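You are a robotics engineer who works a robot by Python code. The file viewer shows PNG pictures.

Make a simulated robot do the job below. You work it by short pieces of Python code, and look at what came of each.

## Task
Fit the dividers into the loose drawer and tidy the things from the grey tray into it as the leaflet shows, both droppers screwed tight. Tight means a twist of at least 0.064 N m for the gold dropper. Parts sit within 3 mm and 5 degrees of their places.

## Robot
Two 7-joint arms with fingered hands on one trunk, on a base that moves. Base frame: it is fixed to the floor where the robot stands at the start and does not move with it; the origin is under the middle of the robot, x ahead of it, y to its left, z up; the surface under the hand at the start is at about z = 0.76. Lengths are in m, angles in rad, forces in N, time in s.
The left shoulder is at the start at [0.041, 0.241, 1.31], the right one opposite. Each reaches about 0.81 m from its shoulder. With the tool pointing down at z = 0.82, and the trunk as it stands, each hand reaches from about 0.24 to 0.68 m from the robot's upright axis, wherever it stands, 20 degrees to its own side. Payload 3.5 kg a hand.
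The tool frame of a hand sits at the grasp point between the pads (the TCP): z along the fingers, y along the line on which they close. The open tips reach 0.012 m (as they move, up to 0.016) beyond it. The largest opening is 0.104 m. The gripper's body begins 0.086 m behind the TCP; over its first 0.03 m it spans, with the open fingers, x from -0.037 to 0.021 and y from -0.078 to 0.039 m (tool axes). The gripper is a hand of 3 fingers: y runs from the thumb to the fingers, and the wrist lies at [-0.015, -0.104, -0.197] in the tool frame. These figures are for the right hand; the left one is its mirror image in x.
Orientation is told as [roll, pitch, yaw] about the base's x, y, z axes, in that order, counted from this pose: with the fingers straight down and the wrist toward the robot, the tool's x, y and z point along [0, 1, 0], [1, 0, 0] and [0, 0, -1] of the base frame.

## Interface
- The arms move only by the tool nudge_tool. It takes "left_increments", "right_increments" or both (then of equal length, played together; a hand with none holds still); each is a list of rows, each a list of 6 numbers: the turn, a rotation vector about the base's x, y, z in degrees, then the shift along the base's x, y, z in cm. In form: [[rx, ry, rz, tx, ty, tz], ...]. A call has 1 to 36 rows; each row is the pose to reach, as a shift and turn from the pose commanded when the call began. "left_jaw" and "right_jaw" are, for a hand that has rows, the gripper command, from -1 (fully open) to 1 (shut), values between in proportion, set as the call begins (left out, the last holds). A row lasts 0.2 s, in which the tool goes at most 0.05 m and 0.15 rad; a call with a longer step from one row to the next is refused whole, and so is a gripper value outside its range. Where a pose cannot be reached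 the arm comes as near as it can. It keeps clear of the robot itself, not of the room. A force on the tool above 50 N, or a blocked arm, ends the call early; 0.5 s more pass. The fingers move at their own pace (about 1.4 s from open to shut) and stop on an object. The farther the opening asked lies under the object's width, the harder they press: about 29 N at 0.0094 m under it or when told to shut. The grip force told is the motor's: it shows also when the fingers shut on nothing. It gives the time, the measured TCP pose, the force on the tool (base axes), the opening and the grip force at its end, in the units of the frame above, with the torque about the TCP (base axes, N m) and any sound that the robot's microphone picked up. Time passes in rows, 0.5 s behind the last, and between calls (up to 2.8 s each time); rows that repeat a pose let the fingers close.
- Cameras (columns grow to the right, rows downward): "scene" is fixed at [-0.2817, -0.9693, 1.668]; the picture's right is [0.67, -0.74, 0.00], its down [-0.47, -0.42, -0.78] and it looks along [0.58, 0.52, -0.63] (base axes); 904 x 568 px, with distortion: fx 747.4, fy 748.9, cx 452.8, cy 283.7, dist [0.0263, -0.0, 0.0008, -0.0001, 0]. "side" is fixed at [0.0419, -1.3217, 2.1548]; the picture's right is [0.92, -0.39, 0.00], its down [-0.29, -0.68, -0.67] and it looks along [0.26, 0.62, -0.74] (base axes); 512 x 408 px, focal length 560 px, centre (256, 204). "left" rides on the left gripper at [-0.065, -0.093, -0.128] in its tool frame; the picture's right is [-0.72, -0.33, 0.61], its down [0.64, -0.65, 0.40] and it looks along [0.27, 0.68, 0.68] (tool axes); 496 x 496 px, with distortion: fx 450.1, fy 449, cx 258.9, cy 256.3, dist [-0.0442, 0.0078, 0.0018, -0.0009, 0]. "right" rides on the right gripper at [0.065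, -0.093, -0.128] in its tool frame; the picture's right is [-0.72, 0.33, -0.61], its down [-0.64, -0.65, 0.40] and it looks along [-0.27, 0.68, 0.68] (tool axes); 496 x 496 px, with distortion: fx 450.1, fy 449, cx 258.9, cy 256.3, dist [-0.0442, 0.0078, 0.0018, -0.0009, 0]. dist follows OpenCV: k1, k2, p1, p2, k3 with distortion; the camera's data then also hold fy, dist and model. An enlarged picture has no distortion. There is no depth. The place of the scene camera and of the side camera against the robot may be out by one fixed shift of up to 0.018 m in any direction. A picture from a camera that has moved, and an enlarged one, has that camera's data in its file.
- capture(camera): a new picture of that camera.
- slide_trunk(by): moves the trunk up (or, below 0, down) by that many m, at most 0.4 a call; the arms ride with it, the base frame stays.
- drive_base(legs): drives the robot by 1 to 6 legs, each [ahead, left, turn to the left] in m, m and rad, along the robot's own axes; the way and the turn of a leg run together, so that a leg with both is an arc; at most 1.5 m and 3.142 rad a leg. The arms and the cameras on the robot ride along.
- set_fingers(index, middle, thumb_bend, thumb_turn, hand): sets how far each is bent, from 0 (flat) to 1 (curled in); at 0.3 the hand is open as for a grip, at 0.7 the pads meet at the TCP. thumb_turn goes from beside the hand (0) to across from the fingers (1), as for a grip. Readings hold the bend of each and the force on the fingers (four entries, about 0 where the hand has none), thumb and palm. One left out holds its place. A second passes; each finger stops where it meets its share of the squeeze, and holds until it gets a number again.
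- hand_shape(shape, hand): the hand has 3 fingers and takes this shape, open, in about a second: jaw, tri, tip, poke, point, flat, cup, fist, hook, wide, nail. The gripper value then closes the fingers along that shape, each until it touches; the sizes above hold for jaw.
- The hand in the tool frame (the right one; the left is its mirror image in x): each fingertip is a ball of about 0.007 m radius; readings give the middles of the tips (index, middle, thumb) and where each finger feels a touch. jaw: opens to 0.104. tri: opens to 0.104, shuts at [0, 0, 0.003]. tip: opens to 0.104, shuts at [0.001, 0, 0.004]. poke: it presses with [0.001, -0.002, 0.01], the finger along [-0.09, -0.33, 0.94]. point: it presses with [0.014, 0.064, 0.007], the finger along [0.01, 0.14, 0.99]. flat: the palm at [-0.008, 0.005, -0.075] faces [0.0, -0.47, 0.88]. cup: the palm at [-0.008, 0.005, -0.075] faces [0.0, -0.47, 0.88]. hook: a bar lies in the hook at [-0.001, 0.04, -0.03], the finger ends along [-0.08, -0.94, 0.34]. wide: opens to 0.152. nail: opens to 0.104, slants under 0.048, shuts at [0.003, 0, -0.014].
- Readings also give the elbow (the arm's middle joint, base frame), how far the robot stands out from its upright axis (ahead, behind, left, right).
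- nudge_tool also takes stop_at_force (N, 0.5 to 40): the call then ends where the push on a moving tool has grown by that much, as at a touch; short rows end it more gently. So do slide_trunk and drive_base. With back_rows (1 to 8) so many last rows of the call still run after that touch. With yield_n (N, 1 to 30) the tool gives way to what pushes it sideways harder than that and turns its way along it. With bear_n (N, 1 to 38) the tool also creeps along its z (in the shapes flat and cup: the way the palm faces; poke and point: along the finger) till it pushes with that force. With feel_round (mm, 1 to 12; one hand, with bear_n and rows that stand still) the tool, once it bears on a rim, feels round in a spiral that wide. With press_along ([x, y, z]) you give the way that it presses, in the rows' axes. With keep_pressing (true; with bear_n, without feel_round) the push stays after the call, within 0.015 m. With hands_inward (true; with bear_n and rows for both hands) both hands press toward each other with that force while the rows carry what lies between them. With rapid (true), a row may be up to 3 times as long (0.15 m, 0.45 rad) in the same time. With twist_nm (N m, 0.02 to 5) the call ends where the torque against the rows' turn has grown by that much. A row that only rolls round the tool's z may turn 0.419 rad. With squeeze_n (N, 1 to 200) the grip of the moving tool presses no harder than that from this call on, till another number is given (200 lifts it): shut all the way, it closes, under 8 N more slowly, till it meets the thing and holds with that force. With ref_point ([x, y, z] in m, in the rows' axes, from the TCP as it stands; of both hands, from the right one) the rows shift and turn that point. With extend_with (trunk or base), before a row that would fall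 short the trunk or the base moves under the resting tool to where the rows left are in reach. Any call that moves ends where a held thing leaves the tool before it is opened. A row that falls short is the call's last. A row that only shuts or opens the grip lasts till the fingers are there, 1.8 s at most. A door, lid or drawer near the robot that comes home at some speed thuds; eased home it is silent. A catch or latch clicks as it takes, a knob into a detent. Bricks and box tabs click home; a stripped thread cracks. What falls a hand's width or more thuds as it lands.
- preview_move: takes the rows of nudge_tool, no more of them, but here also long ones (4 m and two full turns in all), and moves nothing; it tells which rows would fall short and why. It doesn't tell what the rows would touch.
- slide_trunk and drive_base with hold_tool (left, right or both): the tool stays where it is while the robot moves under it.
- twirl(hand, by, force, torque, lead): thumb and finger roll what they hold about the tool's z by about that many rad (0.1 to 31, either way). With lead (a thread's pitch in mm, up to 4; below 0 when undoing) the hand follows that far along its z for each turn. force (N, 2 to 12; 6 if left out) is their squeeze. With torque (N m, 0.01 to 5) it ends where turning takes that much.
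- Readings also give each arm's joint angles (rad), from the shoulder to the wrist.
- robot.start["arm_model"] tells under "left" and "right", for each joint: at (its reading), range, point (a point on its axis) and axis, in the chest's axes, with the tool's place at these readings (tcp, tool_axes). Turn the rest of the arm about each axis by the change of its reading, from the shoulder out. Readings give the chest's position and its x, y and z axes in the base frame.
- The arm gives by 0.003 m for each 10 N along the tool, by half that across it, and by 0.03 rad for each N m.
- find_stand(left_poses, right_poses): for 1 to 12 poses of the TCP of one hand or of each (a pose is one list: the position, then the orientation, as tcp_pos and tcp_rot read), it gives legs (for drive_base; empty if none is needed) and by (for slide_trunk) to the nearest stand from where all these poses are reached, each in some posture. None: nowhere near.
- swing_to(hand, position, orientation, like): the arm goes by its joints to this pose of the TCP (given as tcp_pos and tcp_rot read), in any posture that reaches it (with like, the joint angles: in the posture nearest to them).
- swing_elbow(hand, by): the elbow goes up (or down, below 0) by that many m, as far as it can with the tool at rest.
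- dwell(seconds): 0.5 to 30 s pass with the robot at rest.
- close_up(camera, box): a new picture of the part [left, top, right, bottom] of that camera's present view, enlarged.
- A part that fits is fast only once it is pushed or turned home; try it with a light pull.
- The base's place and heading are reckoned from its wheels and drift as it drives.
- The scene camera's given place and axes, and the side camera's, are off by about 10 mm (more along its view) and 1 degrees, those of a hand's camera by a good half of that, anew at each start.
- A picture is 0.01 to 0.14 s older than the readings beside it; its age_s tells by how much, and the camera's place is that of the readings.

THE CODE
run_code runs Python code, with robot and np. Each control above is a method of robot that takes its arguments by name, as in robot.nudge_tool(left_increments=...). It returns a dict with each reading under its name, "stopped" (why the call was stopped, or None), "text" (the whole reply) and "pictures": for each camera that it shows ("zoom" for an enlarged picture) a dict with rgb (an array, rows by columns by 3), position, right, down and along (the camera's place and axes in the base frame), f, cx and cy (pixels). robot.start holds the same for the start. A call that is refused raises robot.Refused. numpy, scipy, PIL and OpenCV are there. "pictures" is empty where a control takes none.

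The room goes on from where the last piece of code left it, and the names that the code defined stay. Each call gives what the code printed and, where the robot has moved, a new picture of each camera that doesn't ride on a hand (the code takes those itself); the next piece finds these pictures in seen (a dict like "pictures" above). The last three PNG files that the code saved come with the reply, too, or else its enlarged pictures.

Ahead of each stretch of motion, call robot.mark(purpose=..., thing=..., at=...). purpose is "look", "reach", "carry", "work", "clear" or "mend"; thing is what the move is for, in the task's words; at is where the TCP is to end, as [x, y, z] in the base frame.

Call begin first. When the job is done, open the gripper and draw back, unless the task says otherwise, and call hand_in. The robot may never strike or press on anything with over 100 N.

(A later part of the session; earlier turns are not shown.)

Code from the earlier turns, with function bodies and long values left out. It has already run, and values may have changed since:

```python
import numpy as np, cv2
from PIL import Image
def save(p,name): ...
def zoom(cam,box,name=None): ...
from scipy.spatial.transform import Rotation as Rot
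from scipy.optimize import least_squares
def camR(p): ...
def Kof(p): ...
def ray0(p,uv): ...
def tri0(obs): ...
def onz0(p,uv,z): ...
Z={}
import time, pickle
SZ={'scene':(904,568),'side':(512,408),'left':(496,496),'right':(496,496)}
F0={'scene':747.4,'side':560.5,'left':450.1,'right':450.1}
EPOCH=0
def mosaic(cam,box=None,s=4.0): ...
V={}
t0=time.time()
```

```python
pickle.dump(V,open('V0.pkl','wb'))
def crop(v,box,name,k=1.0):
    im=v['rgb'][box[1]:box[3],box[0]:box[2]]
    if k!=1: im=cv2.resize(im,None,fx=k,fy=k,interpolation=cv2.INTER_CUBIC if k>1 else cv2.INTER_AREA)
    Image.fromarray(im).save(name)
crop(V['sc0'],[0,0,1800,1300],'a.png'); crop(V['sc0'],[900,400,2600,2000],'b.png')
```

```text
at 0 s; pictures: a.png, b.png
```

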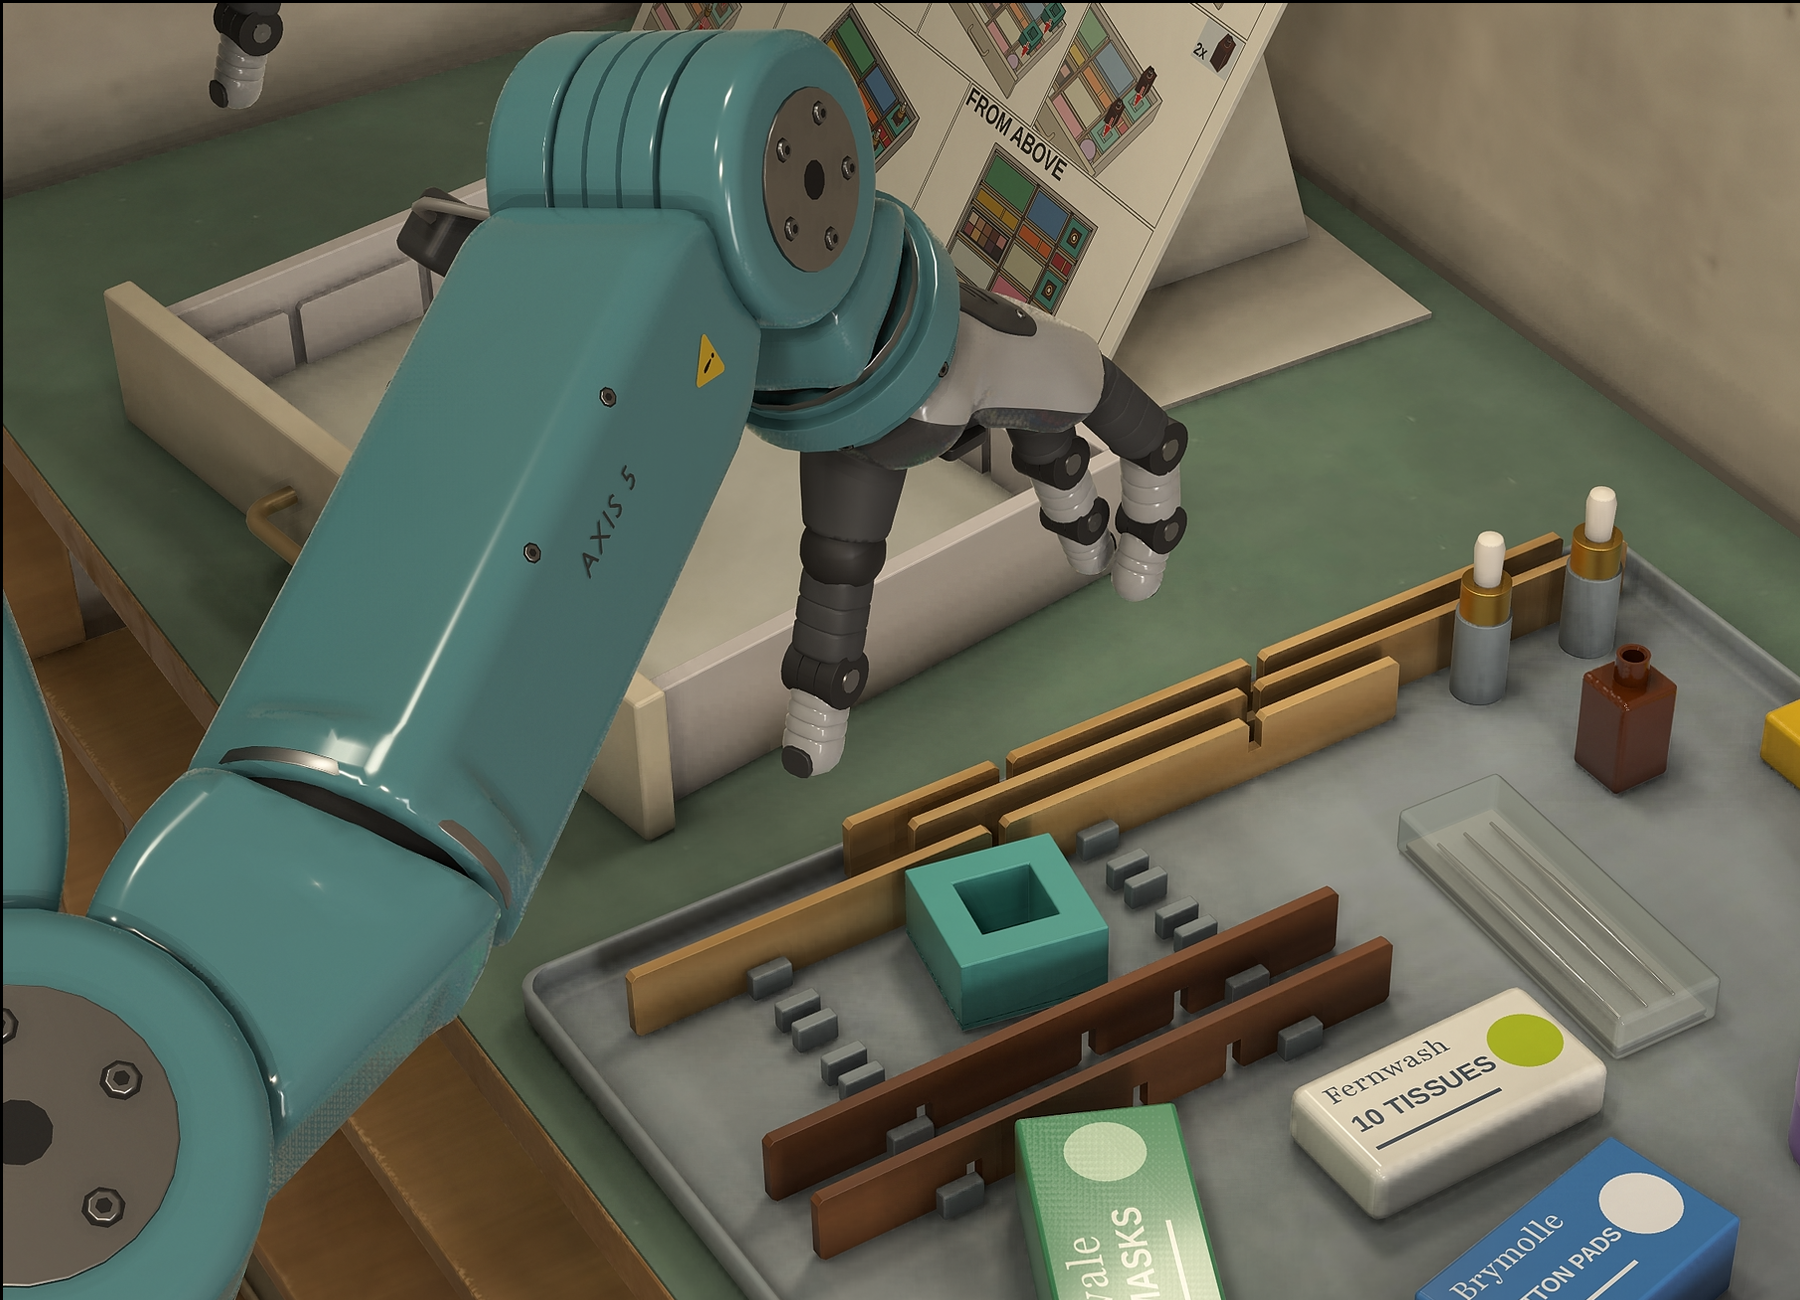

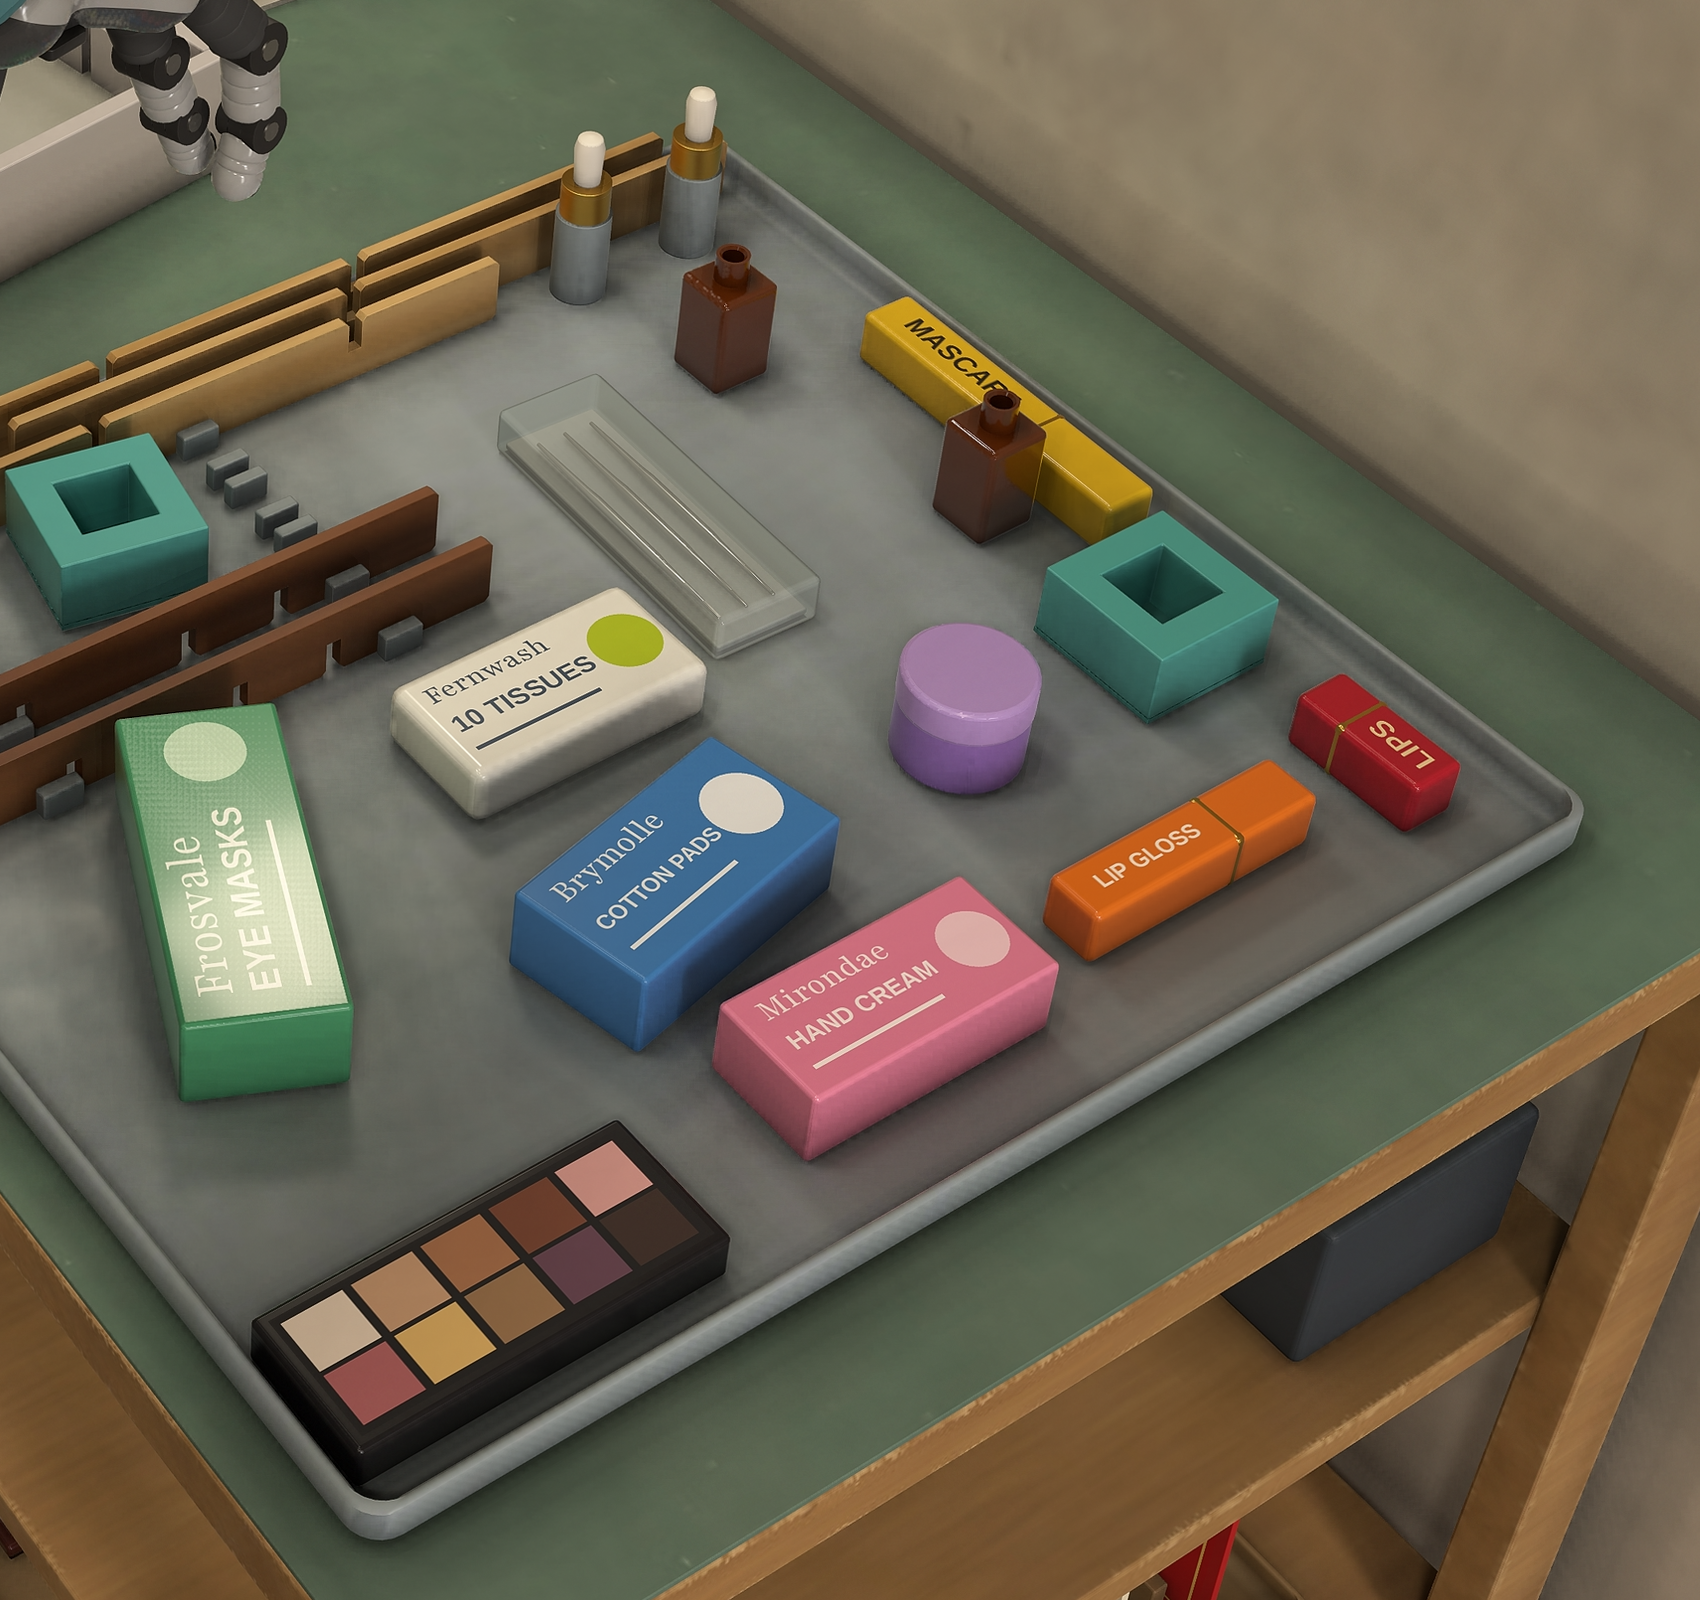

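```python
R0=np.array([[0,1,0],[1,0,0],[0,0,-1.]]).T
def toolR(rot): return Rot.from_euler('xyz',rot).as_matrix()@R0
CAL={c:np.zeros(6) for c in ['scene','side','left','right']}
EP={0:np.zeros(3)}   # world = Rz(th)*reckoned + (dx,dy)
def Rz(a): c,s=np.cos(a),np.sin(a); return np.array([[c,-s,0],[s,c,0],[0,0,1.]])
def vpose(v,CALx=None,EPx=None,dv=None):
    c=(CALx or CAL)[v['cam']]
    R=v['R']@Rot.from_rotvec(c[:3]).as_matrix(); t=v['position']+v['R']@c[3:]
    if v['cam'] in('left','right'):
        e=(EPx or EP)[v['epoch']]; Q=Rz(e[2]); R=Q@R; t=Q@t+[e[0],e[1],0]
    d=v.get('dv') if dv is None else dv
    if d is not None:
        R=R@Rot.from_rotvec(d[:3]).as_matrix(); t=t+d[3:]
    return R,t
def proj(v,X,pose=None):
    R,t=pose or vpose(v); Y=(np.asarray(X,float)-t)@R
    return np.stack([v['cx']+v['f']*Y[...,0]/Y[...,2],v['cy']+v['f']*Y[...,1]/Y[...,2]],-1)
def ray(v,uv):
    R,t=vpose(v); d=R@np.array([(uv[0]-v['cx'])/v['f'],(uv[1]-v['cy'])/v['f'],1]); return t,d/np.linalg.norm(d)
def onz(v,uv,z):
    o,d=ray(v,uv); return o+d*(z-o[2])/d[2]
def tri(obs):
    A=np.zeros((3,3));b=np.zeros(3);L=[]
    for v,uv in obs:
        o,d=ray(V[v] if isinstance(v,str) else v,uv); M=np.eye(3)-np.outer(d,d); A+=M;b+=M@o;L.append((M,o))
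    X=np.linalg.solve(A,b); return X,[round(float(np.linalg.norm(M@(X-o)))*1000,1) for M,o in L]
b=lambda x,y:(x+900,y+400); k=lambda x,y:(x*1.058,y*1.058)
P={
't1NW':dict(sc0=(905,868),sd0=(442,942),r0=k(50,848)),'t1NE':dict(sc0=(1050,834),sd0=(549,944),r0=k(268,792)),
't1SE':dict(sc0=(1108,928),sd0=(547,1027),r0=k(377,980)),'t1SW':dict(sc0=(961,966),sd0=(437,1025),r0=k(164,1056)),
'h1NW':dict(sc0=(953,882),sd0=(466,962),r0=k(128,880)),'h1NE':dict(sc0=(1030,865),sd0=(522,963),r0=k(247,850)),
'h1SE':dict(sc0=(1060,914),sd0=(521,1006),r0=k(305,951)),'h1SW':dict(sc0=(982,934),sd0=(463,1005),r0=k(190,989)),
't2NW':dict(sc0=b(1045,567),sd0=(1071,1249)),'t2NE':dict(sc0=b(1164,511),sd0=(1182,1235)),
't2SE':dict(sc0=b(1278,601),sd0=(1214,1328),r0=k(1334,1103)),'t2SW':dict(sc0=b(1160,659),sd0=(1099,1343),r0=k(1281,1182)),
'h2NW':dict(sc0=b(1101,575),sd0=(1105,1268)),'h2NE':dict(sc0=b(1163,545),sd0=(1163,1261)),
'h2SE':dict(sc0=b(1224,593),sd0=(1179,1309),r0=k(1302,1095)),'h2SW':dict(sc0=b(1162,624),sd0=(1120,1317),r0=k(1273,1134)),
'tisC':dict(sc0=(1525,1040),sd0=(764,1200),r0=k(861,1158)),'tisA':dict(sc0=(1377,1148),sd0=(621,1243),r0=k(743,1348)),'tisB':dict(sc0=(1501,1089),sd0=(726,1230),r0=k(851,1237)),
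'bluC':dict(sc0=(1641,1203),sd0=(751,1345),r0=k(1026,1426)),'bluA':dict(sc0=b(633,948),sd0=(618,1417)),'bluB':dict(sc0=b(737,861),sd0=(722,1384),r0=k(1038,1518)),
'grnC':dict(sc0=(1105,1151),sd0=(442,1187),r0=k(440,1434)),'grnB':dict(sc0=b(269,821),sd0=(450,1249),r0=k(546,1557)),'grnA':dict(sc0=b(308,985),sd0=(409,1368),r0=k(644,1872)),
'pnkC':dict(sc0=b(972,938),sd0=(839,1491)),'pnkA':dict(sc0=b(815,1067),sd0=(682,1538)),'pnkB':dict(sc0=b(944,996),sd0=(795,1523)),
'palNW':dict(sc0=b(281,1328),sd0=(279,1572)),'palNE':dict(sc0=b(613,1141),sd0=(544,1535)),'palSW':dict(sc0=b(365,1423),sd0=(288,1652)),
'bo1':dict(sc0=(1633,655),sd0=(995,944),r0=k(923,636)),'bo2':dict(sc0=b(1001,401),sd0=(1101,1118)),
'dr1':dict(sc0=(1489,538),sd0=(938,826),r0=k(798,453)),'dr2':dict(sc0=(1601,493),sd0=(1040,814),r0=k(888,417)),
'lfbase':dict(sc0=(1431,315),r0=k(566,19),l0=k(1268,388)),
'faBL':dict(sc0=(996,148),sd0=(812,387),l0=k(937,748)),'faBR':dict(sc0=(1096,225),sd0=(835,480),l0=k(1141,613)),
'faD1':dict(sc0=(1074,237),sd0=(822,479),l0=k(1132,657)),'faD2':dict(sc0=(1049,290),sd0=(800,510),l0=k(1178,720)),
'fpLo':dict(sc0=(104,291),sd0=(169,342)),'fpLi':dict(sc0=(129,281),sd0=(190,338)),
'dBL':dict(sd0=(578,288),l0=k(708,1236)),'dBR':dict(sd0=(765,668),l0=k(1611,555),r0=k(323,145)),'dBRb':dict(sd0=(761,735),r0=k(266,271)),
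'd3far':dict(sc0=(1555,535),r0=k(778,408),l0=k(1851,93)),'d2far':dict(sd0=(1080,838),r0=k(833,431),l0=k(1877,20)),
}
S=robot.start
def tips(s,h): return np.array(s[h+'_tcp_pos'])+np.array(s[h+'_fingertips'])@toolR(s[h+'_tcp_rot']).T
TR,TL=tips(S,'right'),tips(S,'left')
ANCH=[('sc0',TR[2],(815,755),8),('sc0',TR[1],(1137,577),8),('sc0',TR[0],(1090,553),8),('sc0',TL[2],(238,88),8),('sd0',TR[2],(167,947),6),('sd0',TR[1],(433,882),6),('sd0',TL[2],(123,334),6),
 ('r0',TR[0],k(1100,962),20),('r0',TR[1],k(1192,1045),20),('l0',TL[0],k(872,945),20),('l0',TL[1],k(775,1035),20)]
for v,X,uv,s in ANCH: print(v,proj(V[v],X),uv)
names=list(P); X0=np.array([tri(list(P[n].items()))[0] for n in names])
groups=[[n for n in names if n[:2] in('t1','t2','h1','h2')],['tisC','tisA','tisB'],['bluC','bluA','bluB'],['grnC','grnA','grnB'],['pnkC','pnkA','pnkB'],['palNW','palNE','palSW'],['bo1','bo2'],['dr1','dr2'],['dBL','dBR'],['d3far','d2far']]
cams=['scene','side','left','right']
def res(x):
    C={c:x[6*i:6*i+6] for i,c in enumerate(cams)}; X=x[24:].reshape(-1,3); r=[]
    ps={v:vpose(V[v],C) for v in V}
    for i,n in enumerate(names):
        for v,uv in P[n].items(): r+=list((proj(V[v],X[i],ps[v])-uv)/1.5)
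    for v,Xa,uv,s in ANCH: r+=list((proj(V[v],Xa,ps[v])-uv)/s)
    for g in groups:
        z=np.array([X[names.index(n),2] for n in g]); r+=list((z-z.mean())/0.0002)
    for c in cams:
        a,t=(0.012,0.012) if c in('scene','side') else (0.006,0.004); r+=list(C[c][:3]/a)+list(C[c][3:]/t)
    return np.array(r)
o=least_squares(res,np.r_[np.zeros(24),X0.ravel()],loss='soft_l1',x_scale=0.001)
print(o.cost,len(o.fun),np.sqrt(np.mean(o.fun**2)))
for i,c in enumerate(cams): CAL[c]=o.x[6*i:6*i+6]; print(c,np.degrees(CAL[c][:3]),CAL[c][3:]*1000)
for n in names: print(n,*tri(list(P[n].items())))
for v,X,uv,s in ANCH: print(v,proj(V[v],X)-uv)
```

```text
sc0 [774.9231 765.6422] (815, 755)
sc0 [1099.6653  595.1207] (1137, 577)
sc0 [1053.6887  567.5667] (1090, 553)
sc0 [203.2108 106.7845] (238, 88)
sd0 [160.1626 939.2852] (167, 947)
sd0 [423.5367 879.73  ] (433, 882)
sd0 [119.1455 330.8434] (123, 334)
r0 [1164.7363  990.8478] (1163.8, 1017.796)
r0 [1260.5646 1089.1641] (1261.136, 1105.6100000000001)
l0 [970.272  989.6712] (922.576, 999.8100000000001)
l0 [ 875.3888 1082.336 ] (819.95, 1095.03)
30.1802467479792 335 0.4904307231508843
scene [-0.1593 -0.1261 -0.2249] [-8.1865  1.9528 -1.3564]
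side [ 0.1772 -0.1411  0.3086] [-0.2218  3.1439 10.4502]
left [-0.5229  0.0079  0.1004] [ 5.1336 -2.7887  4.7944]
right [0.2546 0.1566 0.4109] [ -0.686   -2.0688 -15.3082]
t1NW [ 0.4211 -0.2423  0.7997] [0.3, 0.4, 0.4]
t1NE [ 0.4725 -0.2647  0.797 ] [0.4, 0.3, 0.2]
t1SE [ 0.4496 -0.3145  0.796 ] [0.6, 0.6, 0.4]
t1SW [ 0.3985 -0.2912  0.7972] [0.4, 0.3, 0.2]
h1NW [ 0.4282 -0.2584  0.7977] [0.4, 0.5, 0.3]
h1NE [ 0.4545 -0.2715  0.7976] [0.5, 0.4, 0.3]
h1SE [ 0.4426 -0.2974  0.7971] [0.3, 0.3, 0.2]
h1SW [ 0.4155 -0.2849  0.7976] [0.0, 0.1, 0.1]
t2NW [ 0.6292 -0.5428  0.797 ] [0.4, 0.4]
t2NE [ 0.682  -0.558   0.7981] [0.0, 0.0]
t2SE [ 0.6688 -0.6106  0.7972] [0.3, 0.4, 0.1]
t2SW [ 0.6145 -0.5965  0.7982] [0.1, 0.0, 0.1]
h2NW [ 0.6388 -0.5592  0.797 ] [0.3, 0.3]
h2NE [ 0.6661 -0.5672  0.7978] [0.3, 0.3]
h2SE [ 0.6589 -0.595   0.7977] [0.3, 0.3, 0.1]
h2SW [ 0.6311 -0.5874  0.7976] [0.2, 0.1, 0.2]
tisC [ 0.5078 -0.453   0.7898] [0.1, 0.1, 0.1]
tisA [ 0.4326 -0.4485  0.79  ] [0.0, 0.1, 0.1]
tisB [ 0.483  -0.4616  0.7897] [0.1, 0.2, 0.2]
bluC [ 0.4626 -0.5326  0.7997] [0.1, 0.1, 0.0]
bluA [ 0.3887 -0.5445  0.8003] [0.2, 0.2]
bluB [ 0.4408 -0.5468  0.7997] [0.2, 0.2, 0.1]
grnC [ 0.3619 -0.3907  0.8017] [0.1, 0.1, 0.2]
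grnB [ 0.3522 -0.4267  0.8019] [0.3, 0.4, 0.3]
grnA [ 0.3086 -0.4814  0.8017] [0.3, 0.5, 0.3]
pnkC [ 0.467  -0.6179  0.7956] [0.1, 0.1]
pnkA [ 0.3909 -0.6116  0.7957] [0.0, 0.0]
pnkB [ 0.4415 -0.6244  0.7949] [0.2, 0.2]
palNW [ 0.2188 -0.5484  0.7825] [0.6, 0.6]
palNE [ 0.337  -0.5778  0.7819] [0.0, 0.0]
palSW [ 0.2087 -0.5885  0.7853] [0.1, 0.1]
bo1 [ 0.6755 -0.374   0.8202] [0.1, 0.1, 0.1]
bo2 [ 0.6702 -0.4944  0.8204] [0.3, 0.3]
dr1 [ 0.6774 -0.3037  0.8384] [0.4, 0.1, 0.4]
dr2 [ 0.7306 -0.3173  0.8381] [0.6, 0.1, 0.7]
lfbase [ 0.8853 -0.1189  0.7642] [0.6, 0.7, 0.1]
faBL [0.7739 0.0442 0.8337] [0.8, 0.1, 0.7]
faBR [ 0.7488 -0.0377  0.8367] [0.7, 0.5, 0.3]
faD1 [ 0.7469 -0.0261  0.8276] [0.6, 0.4, 0.2]
faD2 [ 0.7351 -0.0228  0.805 ] [0.2, 0.2, 0.1]
fpLo [0.4374 0.2455 0.8276] [0.1, 0.1]
fpLi [0.4509 0.2464 0.8258] [0.4, 0.4]
dBL [0.6913 0.2055 0.8165] [0.1, 0.1]
dBR [ 0.6543 -0.1432  0.8163] [0.6, 0.3, 0.3]
dBRb [ 0.6539 -0.1435  0.7631] [0.4, 0.4]
d3far [ 0.7502 -0.2857  0.7936] [0.3, 0.4, 0.2]
d2far [ 0.7659 -0.3064  0.7931] [0.4, 0.7, 0.6]
sc0 [-0.8747 -8.0067]
sc0 [0.2735 1.3499]
sc0 [ 1.246  -2.3054]
sc0 [1.3869 0.0304]
sd0 [-0.2504 -1.4413]
sd0 [-1.357   2.2828]
sd0 [-0.1598  0.9393]
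r0 [-5.6175  1.8934]
r0 [-12.8759   4.5717]
l0 [-0.5842 -3.2005]
l0 [ 6.7265 -4.1762]
at 0 s; pictures: none, as the robot has not moved
```

```python
for n,ob in {
 'floorBL':[('l0',k(838,1285)),('sd0',(566,365))],
 'linerBL':[('l0',k(776,1266)),('sd0',(565,324))],
 'innerBL':[('l0',k(731,1243)),('sd0',(570,297))],
 'gLback':[('l0',k(869,1449)),('sd0',(466,383))],
 'gLmid':[('l0',k(893,1560)),('sd0',(406,396))],
 'gLfront':[('sc0',(301,367)),('sd0',(301,415))],
 'gBleft':[('l0',k(1160,1050)),('sd0',(636,507))],
 'gBright':[('l0',k(1459,835)),('sd0',(698,635)),('r0',k(53,62))],
 'leaflet lower right':[('sd0',(779,622)),('l0',k(1385,755))],
 'd1near':[('sc0',(632,968)),('sd0',(240,957))],'d1far':[('sc0',(1392,657)),('sd0',(858,882)),('r0',k(646,551))],
 'd2near':[('sc0',(914,818)),('sd0',(473,904)),('r0',k(38,735))],'d3near':[('sc0',(848,818))]*1+[('sd0',(432,888))],
 's1near':[('sc0',(768,1136)),('sd0',(257,1102))],'s1far':[('sc0',(1331,888)),('sd0',(707,1046)),('r0',k(637,916))],
 's2near':[('sc0',(817,1193)),('sd0',(263,1152))],'s2far':[('sc0',(1385,938)),('sd0',(718,1095)),('r0',k(707,1002))],
 's2bot':[('sc0',(820,1258)),('sd0',(265,1189))],'d1bot':[('sc0',(640,1034)),('sd0',(244,995))],
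 }.items(): print(n,*tri(ob))
V['sc_full']=dict(cam='scene',rgb=None,position=V['sc0']['position'],R=V['sc0']['R'],f=747.4,cx=452.8,cy=283.7,epoch=0)
print('shelf corner',tri([('sc_full',(797,101)),('sd0',(1170,918))]),tri([('sc_full',(799,117)),('sd0',(1167,950))]))
print('table',onz(V['sd0'],(232,1843),0.762),onz(V['sd0'],(88,226),0.762),onz(V['sd0'],(1543,1653),0.762))
print('shelf edge',onz(V['sd0'],(850,0),1.25))
del V['sc_full']
pz=zoom('left',[238,148,323,233]); 
# rectify FROM ABOVE
vz=dict(cam='left',rgb=np.asarray(pz['rgb']),position=np.array(pz['position']),R=camR(pz),f=pz['f'],cx=pz['cx'],cy=pz['cy'],epoch=0)
Image.fromarray(cv2.resize(vz['rgb'],None,fx=3,fy=3,interpolation=cv2.INTER_CUBIC)).save('a.png')
```

```text
floorBL [0.6777 0.1933 0.7689] [0.4, 0.4]
linerBL [0.6783 0.1965 0.7979] [0.8, 0.8]
innerBL [0.6826 0.1981 0.8165] [1.1, 1.1]
gLback [0.6126 0.1999 0.7717] [0.8, 0.8]
gLmid [0.5741 0.204  0.7714] [1.2, 1.2]
gLfront [0.5069 0.2124 0.771 ] [0.1, 0.1]
gBleft [0.6606 0.0475 0.7748] [0.9, 0.9]
gBright [ 0.6502 -0.0653  0.7725] [0.3, 1.1, 1.0]
leaflet lower right [ 0.7035 -0.0636  0.7619] [0.2, 0.2]
d1near [ 0.321  -0.2078  0.7971] [0.3, 0.3]
d1far [ 0.6413 -0.2884  0.7943] [0.1, 0.1, 0.1]
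d2near [ 0.4472 -0.2203  0.7941] [0.5, 0.1, 0.5]
d3near [ 0.4311 -0.2026  0.7949] [0.5, 0.5]
s1near [ 0.2978 -0.2989  0.7938] [0.0, 0.0]
s1far [ 0.521  -0.3568  0.7938] [0.2, 0.1, 0.2]
s2near [ 0.2899 -0.3299  0.7943] [0.1, 0.1]
s2far [ 0.513  -0.3876  0.7937] [0.1, 0.1, 0.2]
s2bot [ 0.2882 -0.3315  0.7663] [0.2, 0.2]
d1bot [ 0.3202 -0.2094  0.7677] [0.1, 0.1]
shelf corner (array([ 0.4941, -0.7409,  1.3209]), [2.0, 2.0]) (array([ 0.493, -0.746,  1.307]), [0.7, 0.7])
table [ 0.1578 -0.6526  0.762 ] [0.446  0.4582 0.762 ] [ 0.7324 -0.8025  0.762 ]
shelf edge [ 0.6782 -0.1487  1.25  ]
at 0 s; pictures: a.png
```

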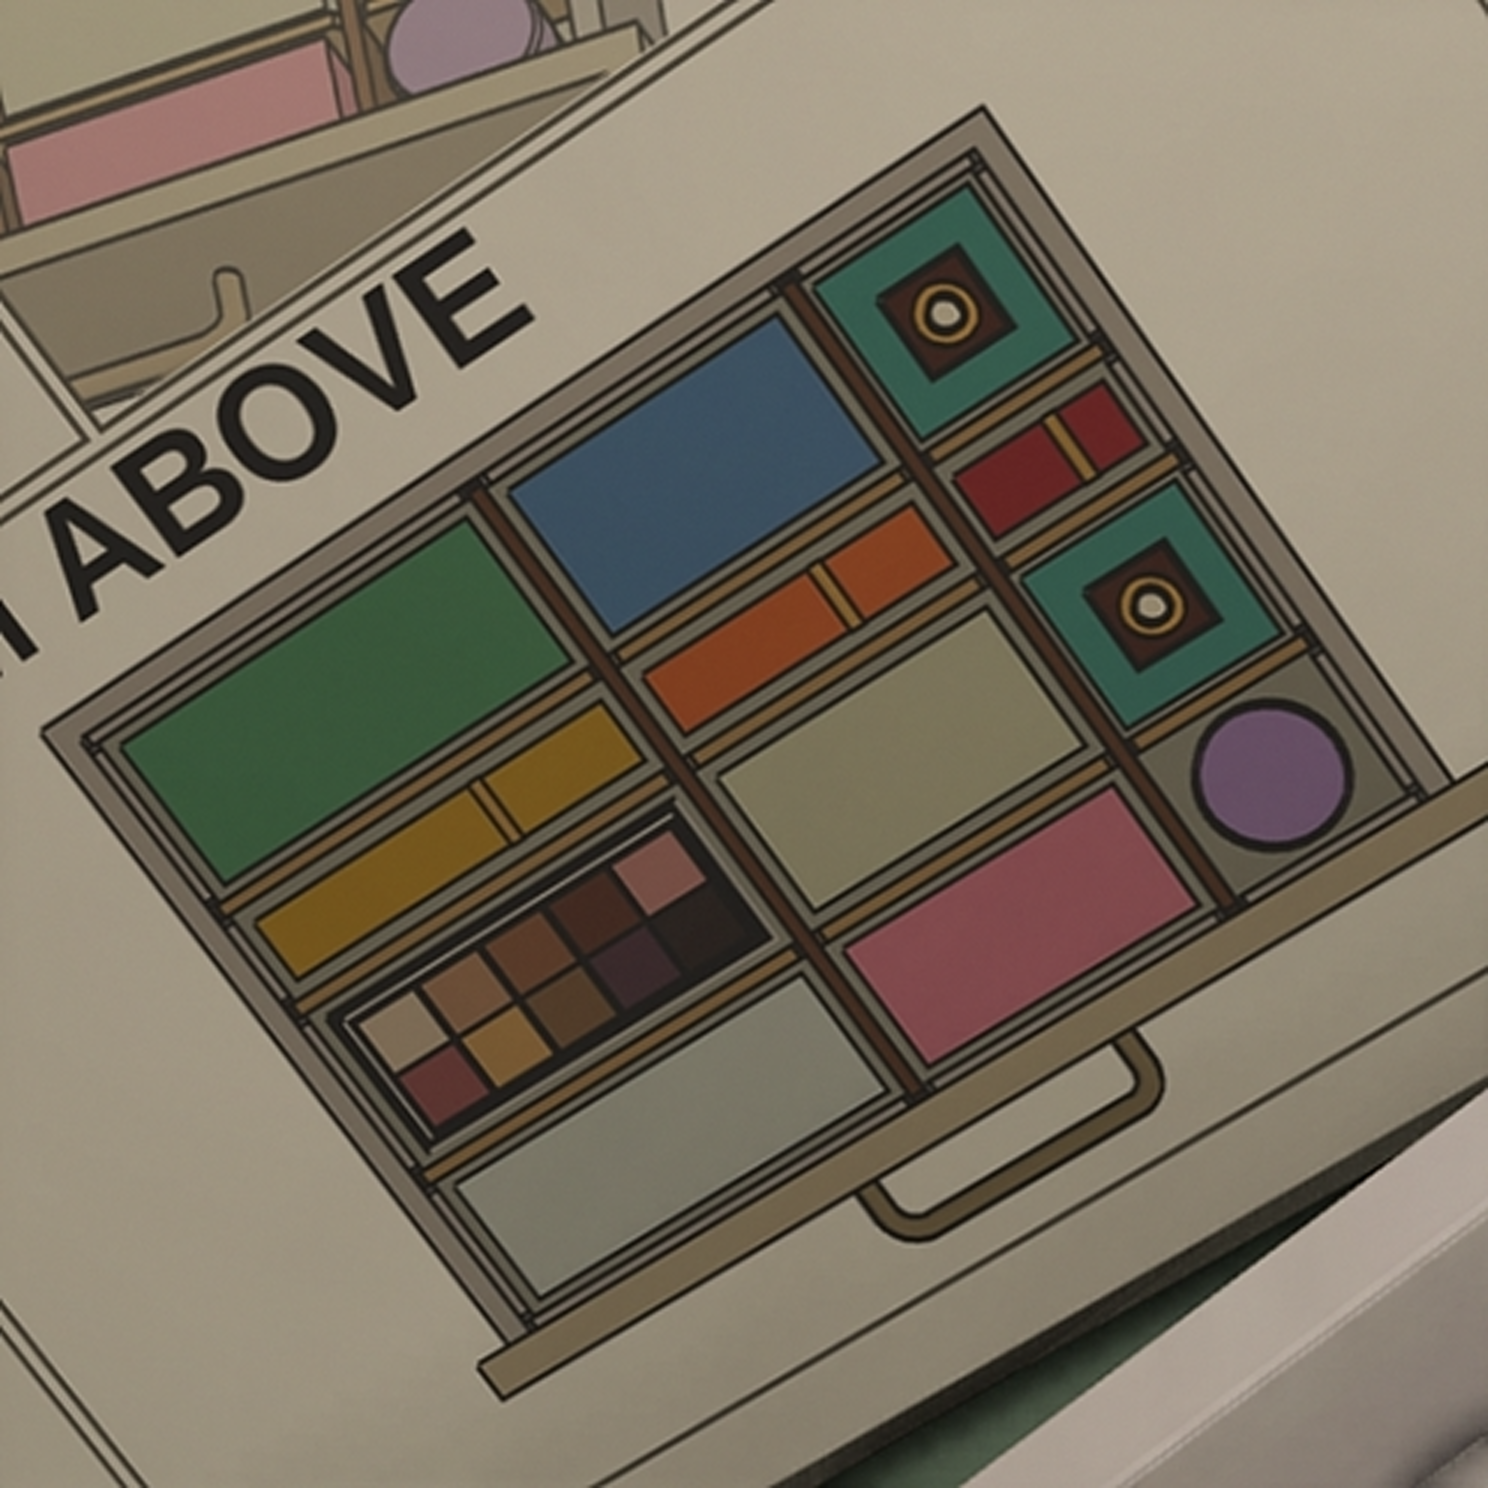

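```python
big=cv2.resize(vz['rgb'],None,fx=3,fy=3,interpolation=cv2.INTER_CUBIC)
src=np.float32([(42,733),(984,105),(1455,782),(510,1342)]); s=4
dst=np.float32([(0,0),(350.7,0),(350.7,243.4),(0,243.4)])*s+40
Hm=cv2.getPerspectiveTransform(src,dst)
im=cv2.warpPerspective(big,Hm,(int(370*s),int(275*s)),flags=cv2.INTER_CUBIC)
im=np.clip(im*1.4,0,255).astype(np.uint8)
Image.fromarray(im).save('a.png')
def ortho(v,z,x0,x1,y0,y1,ppm=3000,frame=None):
    # picture: up = +x, left = +y
    xs=x1-np.arange(int((x1-x0)*ppm))/ppm; ys=y1-np.arange(int((y1-y0)*ppm))/ppm
    X,Y=np.meshgrid(xs,ys,indexing='ij'); Pw=np.stack([X,Y,np.full_like(X,z)],-1)
    if frame is not None: Pw=Pw@Rz(frame[2]).T+[frame[0],frame[1],0]
    uv=proj(v,Pw).astype(np.float32)
    return cv2.remap(v['rgb'],uv[...,0],uv[...,1],cv2.INTER_LINEAR)
TF=(0.1578,-0.6526,np.radians(-14.55))
Image.fromarray(ortho(V['sd0'],0.794,0,0.62,0,0.55,2500,TF)).save('b.png')
```

```text
at 0 s; pictures: a.png, b.png
```

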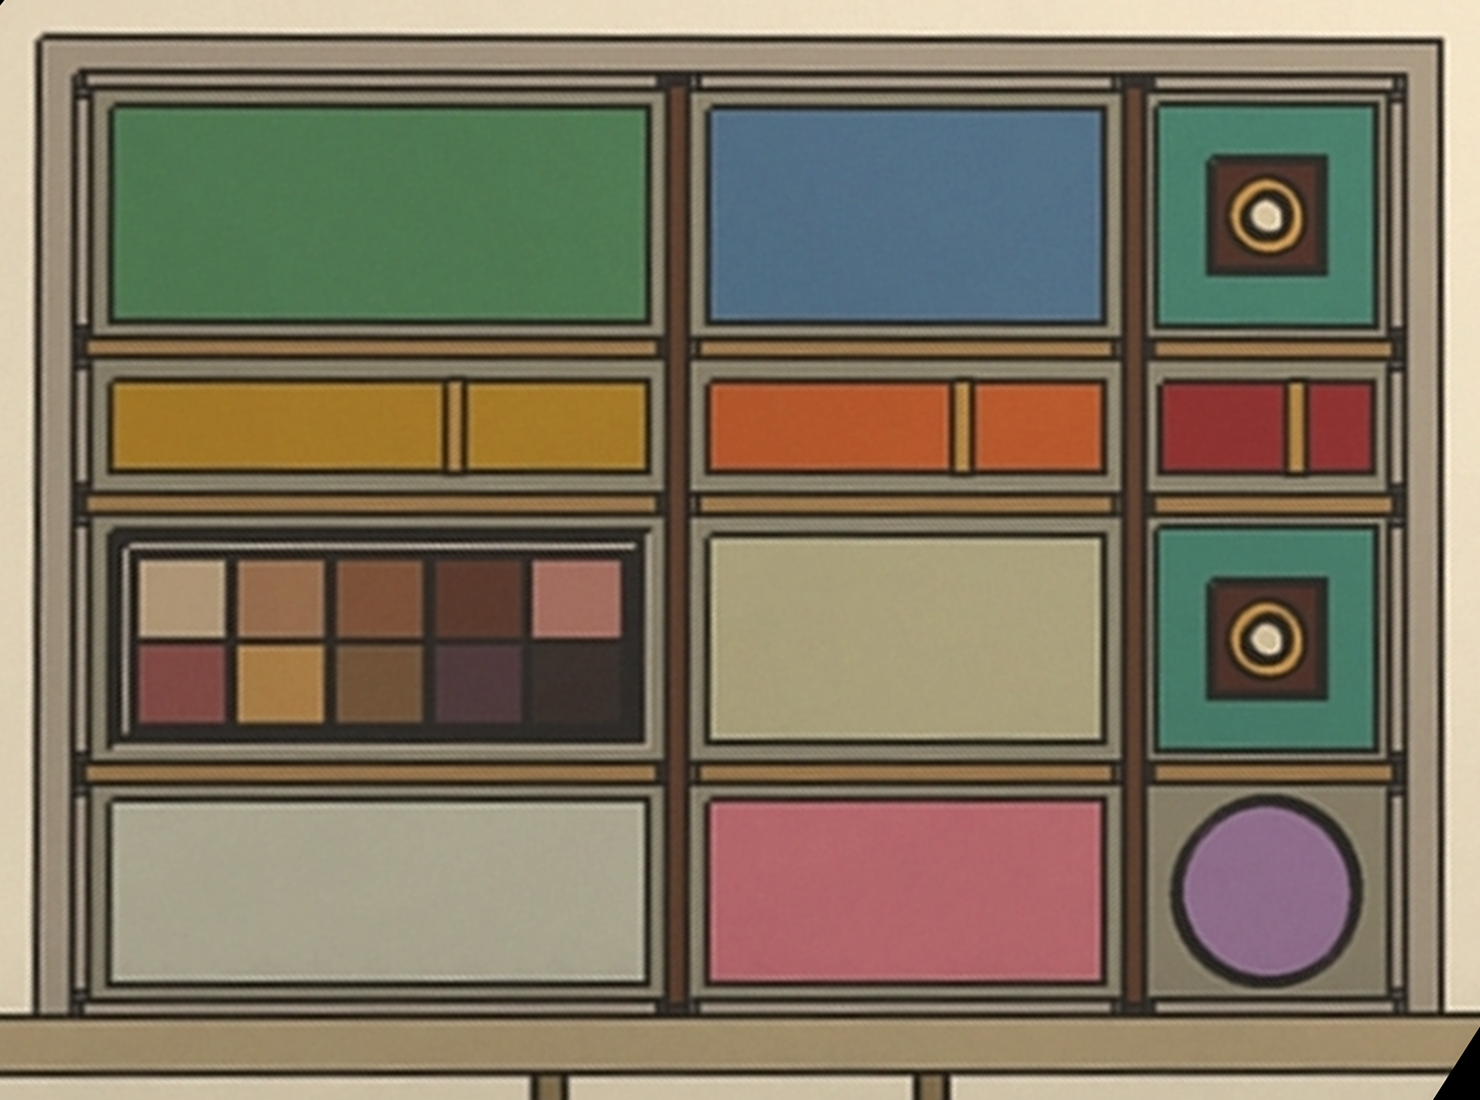

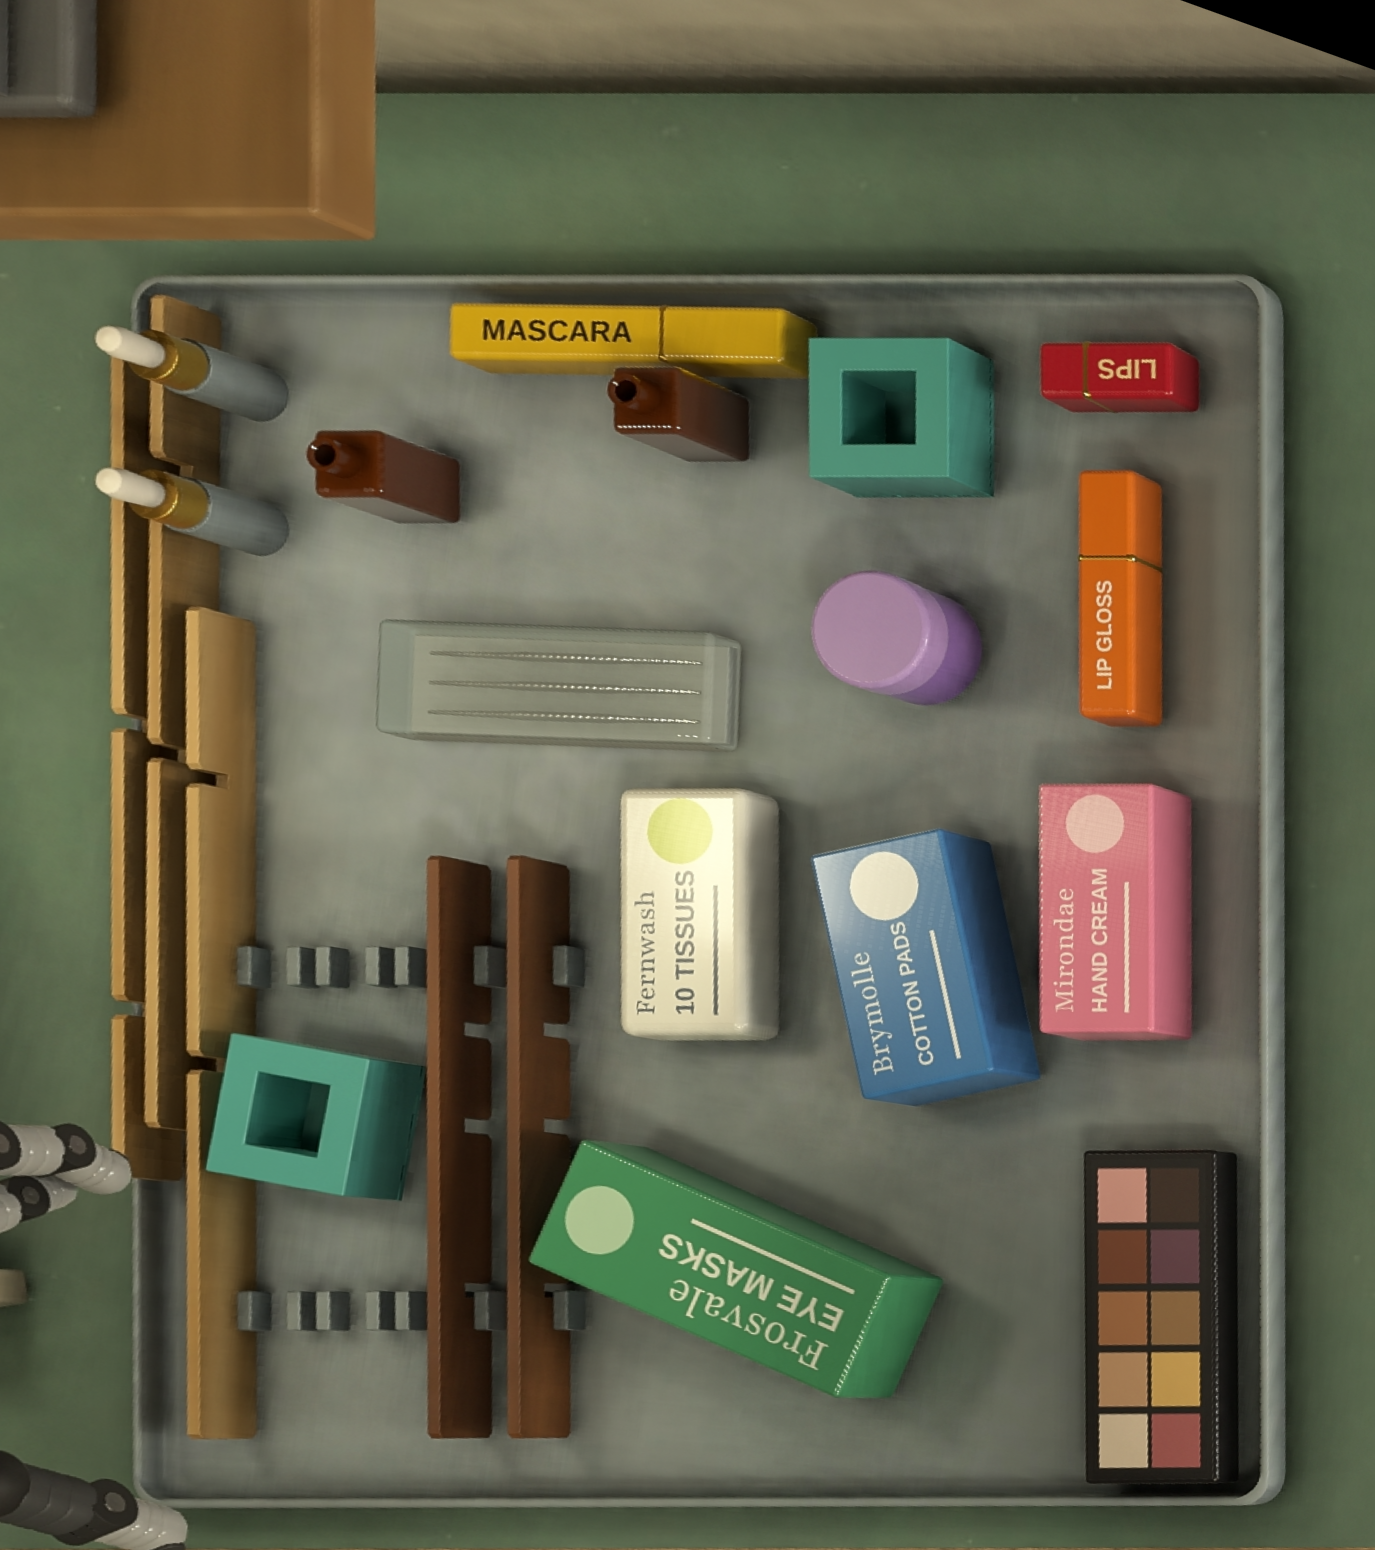

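```python
def T2W(u,v,z=0): return Rz(TF[2])@np.array([u,v,z])+[TF[0],TF[1],0]
def W2T(X): return (np.asarray(X)-[TF[0],TF[1],0])@Rz(TF[2])
def pose(X,yaw,pitch=0,roll=0): return [float(a) for a in X]+[float(np.radians(roll)),float(np.radians(pitch)),float(np.radians(yaw))]
tests={'d1pick':pose(T2W(0.125,0.47,0.79),75),'d1place':pose([0.62,0.12,0.795],-6),'d2pick':pose(T2W(0.335,0.487,0.79),75),'d3pick':pose(T2W(0.315,0.5,0.79),-105),
'mascara':pose(T2W(0.487,0.30,0.78),-15),'lips':pose(T2W(0.47,0.095,0.78),-15),'lips90':pose(T2W(0.47,0.095,0.78),-105),'gloss':pose(T2W(0.38,0.095,0.78),75),'palette':pose(T2W(0.09,0.085,0.78),75),
'green':pose(T2W(0.11,0.26,0.79),140),'greenplace':pose([0.645,0.125,0.80],-6),'dropper':pose([0.73,-0.317,0.81],-15),'short':pose([0.41,-0.33,0.79],75),'shortplace':pose([0.55,0.06,0.8],84)}
for n,p in tests.items():
    try:
        r=robot.find_stand(right_poses=[p]); print(n,np.round(p,3),r['text'])
    except Exception as e: print(n,e)
```

```text
d1pick [ 0.397 -0.229  0.79   0.     0.     1.309] legs: []
by: -0.1
d1place [ 0.62   0.12   0.795  0.     0.    -0.105] legs: [[0.075, 0.0, 0.0]]
by: -0.3
d2pick [ 0.604 -0.265  0.79   0.     0.     1.309] legs: [[0.075, 0.0, 0.0]]
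by: -0.2
d3pick [ 0.588 -0.248  0.79   0.     0.    -1.833] legs: [[0.075, 0.0, 0.0]]
by: -0.2
mascara [ 0.705 -0.485  0.78   0.     0.    -0.262] legs: [[0.075, 0.0, 0.0]]
by: -0.3
lips [ 0.637 -0.679  0.78   0.     0.    -0.262] legs: [[0.0, -0.225, 0.0]]
by: -0.3
lips90 [ 0.637 -0.679  0.78   0.     0.    -1.833] legs: [[0.0, -0.3, 0.0], [0.0, 0.0, 0.262]]
by: -0.3
gloss [ 0.549 -0.656  0.78   0.     0.     1.309] legs: [[0.0, -0.3, 0.0]]
by: -0.3
palette [ 0.266 -0.593  0.78   0.     0.     1.309] legs: [[0.0, -0.075, 0.0]]
by: -0.2
green [ 0.33  -0.429  0.79   0.     0.     2.443] legs: []
by: -0.2
greenplace [ 0.645  0.125  0.8    0.     0.    -0.105] legs: [[0.075, 0.075, 0.0]]
by: -0.3
dropper [ 0.73  -0.317  0.81   0.     0.    -0.262] legs: [[0.075, 0.0, 0.0]]
by: -0.2
short [ 0.41  -0.33   0.79   0.     0.     1.309] legs: []
by: -0.1
shortplace [0.55  0.06  0.8   0.    0.    1.466] legs: []
by: -0.3
at 0 s; pictures: scene, side
```

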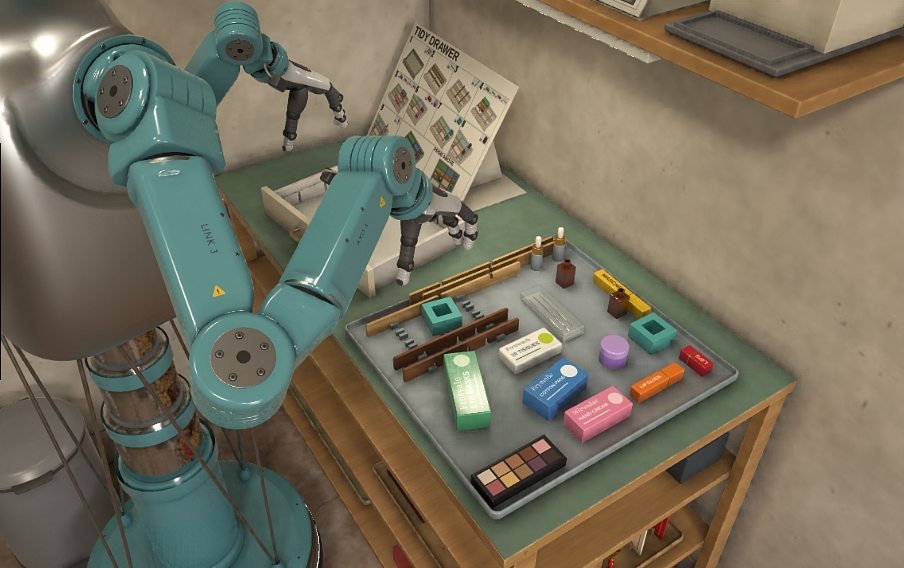

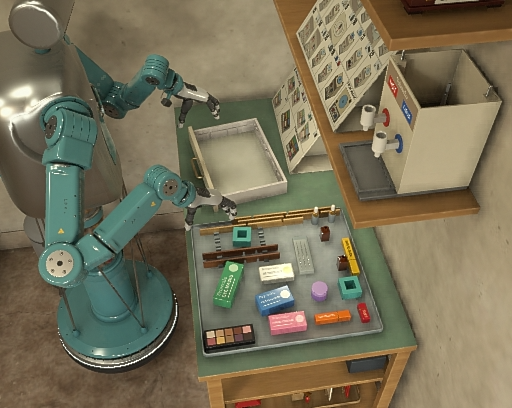

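```python
AM=robot.start['arm_model']
def fk(h,q,full=False):
    m=AM[h]; R=np.eye(3); t=np.zeros(3); pts=[]; axs=[]
    for i in range(7):
        p=np.array(m['point'][i]); a=np.array(m['axis'][i]); a=a/np.linalg.norm(a)
        pts.append(R@p+t); axs.append(R@a)
        Q=Rot.from_rotvec(a*(q[i]-m['at'][i])).as_matrix(); t=t+R@(p-Q@p); R=R@Q
    X=R@np.array(m['tcp'])+t; Rt=R@np.array(m['tool_axes']).T
    return (X,Rt,np.array(pts),np.array(axs)) if full else (X,Rt)
X,Rt,pts,axs=fk('right',AM['right']['at'],True)
print(np.linalg.norm(pts[3]-pts[1]),np.linalg.norm(pts[5]-pts[3]))
for q4 in [0.035,0.2,0.4,0.6,0.8,1.0,2.5]:
    q=np.array(AM['right']['at']); q[3]=q4; p=fk('right',q,True)[2]; print(q4,np.linalg.norm(p[5]-p[1]))
t0=time.time()
for x in np.arange(0.58,0.80,0.015):
    r=robot.find_stand(right_poses=[pose([x,-0.255,0.79],0)]); print(round(x,3),r['text'].replace('\n',' '))
print(time.time()-t0)
```

```text
0.3029925081582051 0.27984667230467475
0.035 0.5809113508329693
0.2 0.5828388419144847
0.4 0.5798690143483008
0.6 0.5711146775627124
0.8 0.5566637416683582
1.0 0.5366613838634643
2.5 0.23844718056873357
0.58 legs: [] by: -0.1
0.595 legs: [] by: -0.2
0.61 legs: [] by: -0.2
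0.625 legs: [] by: -0.2
0.64 legs: [] by: -0.2
0.655 legs: [] by: -0.2
0.67 legs: [] by: -0.3
0.685 legs: [] by: -0.3
0.7 legs: [] by: -0.3
0.715 legs: [[0.075, 0.0, 0.0]] by: -0.2
0.73 legs: [] by: -0.4
0.745 legs: [] by: -0.4
0.76 legs: [[0.075, 0.0, 0.0]] by: -0.3
0.775 legs: [[0.075, 0.0, 0.0]] by: -0.3
0.79 legs: [[0.075, 0.0, 0.0]] by: -0.3
5.939295530319214
at 0 s; pictures: scene, side
```

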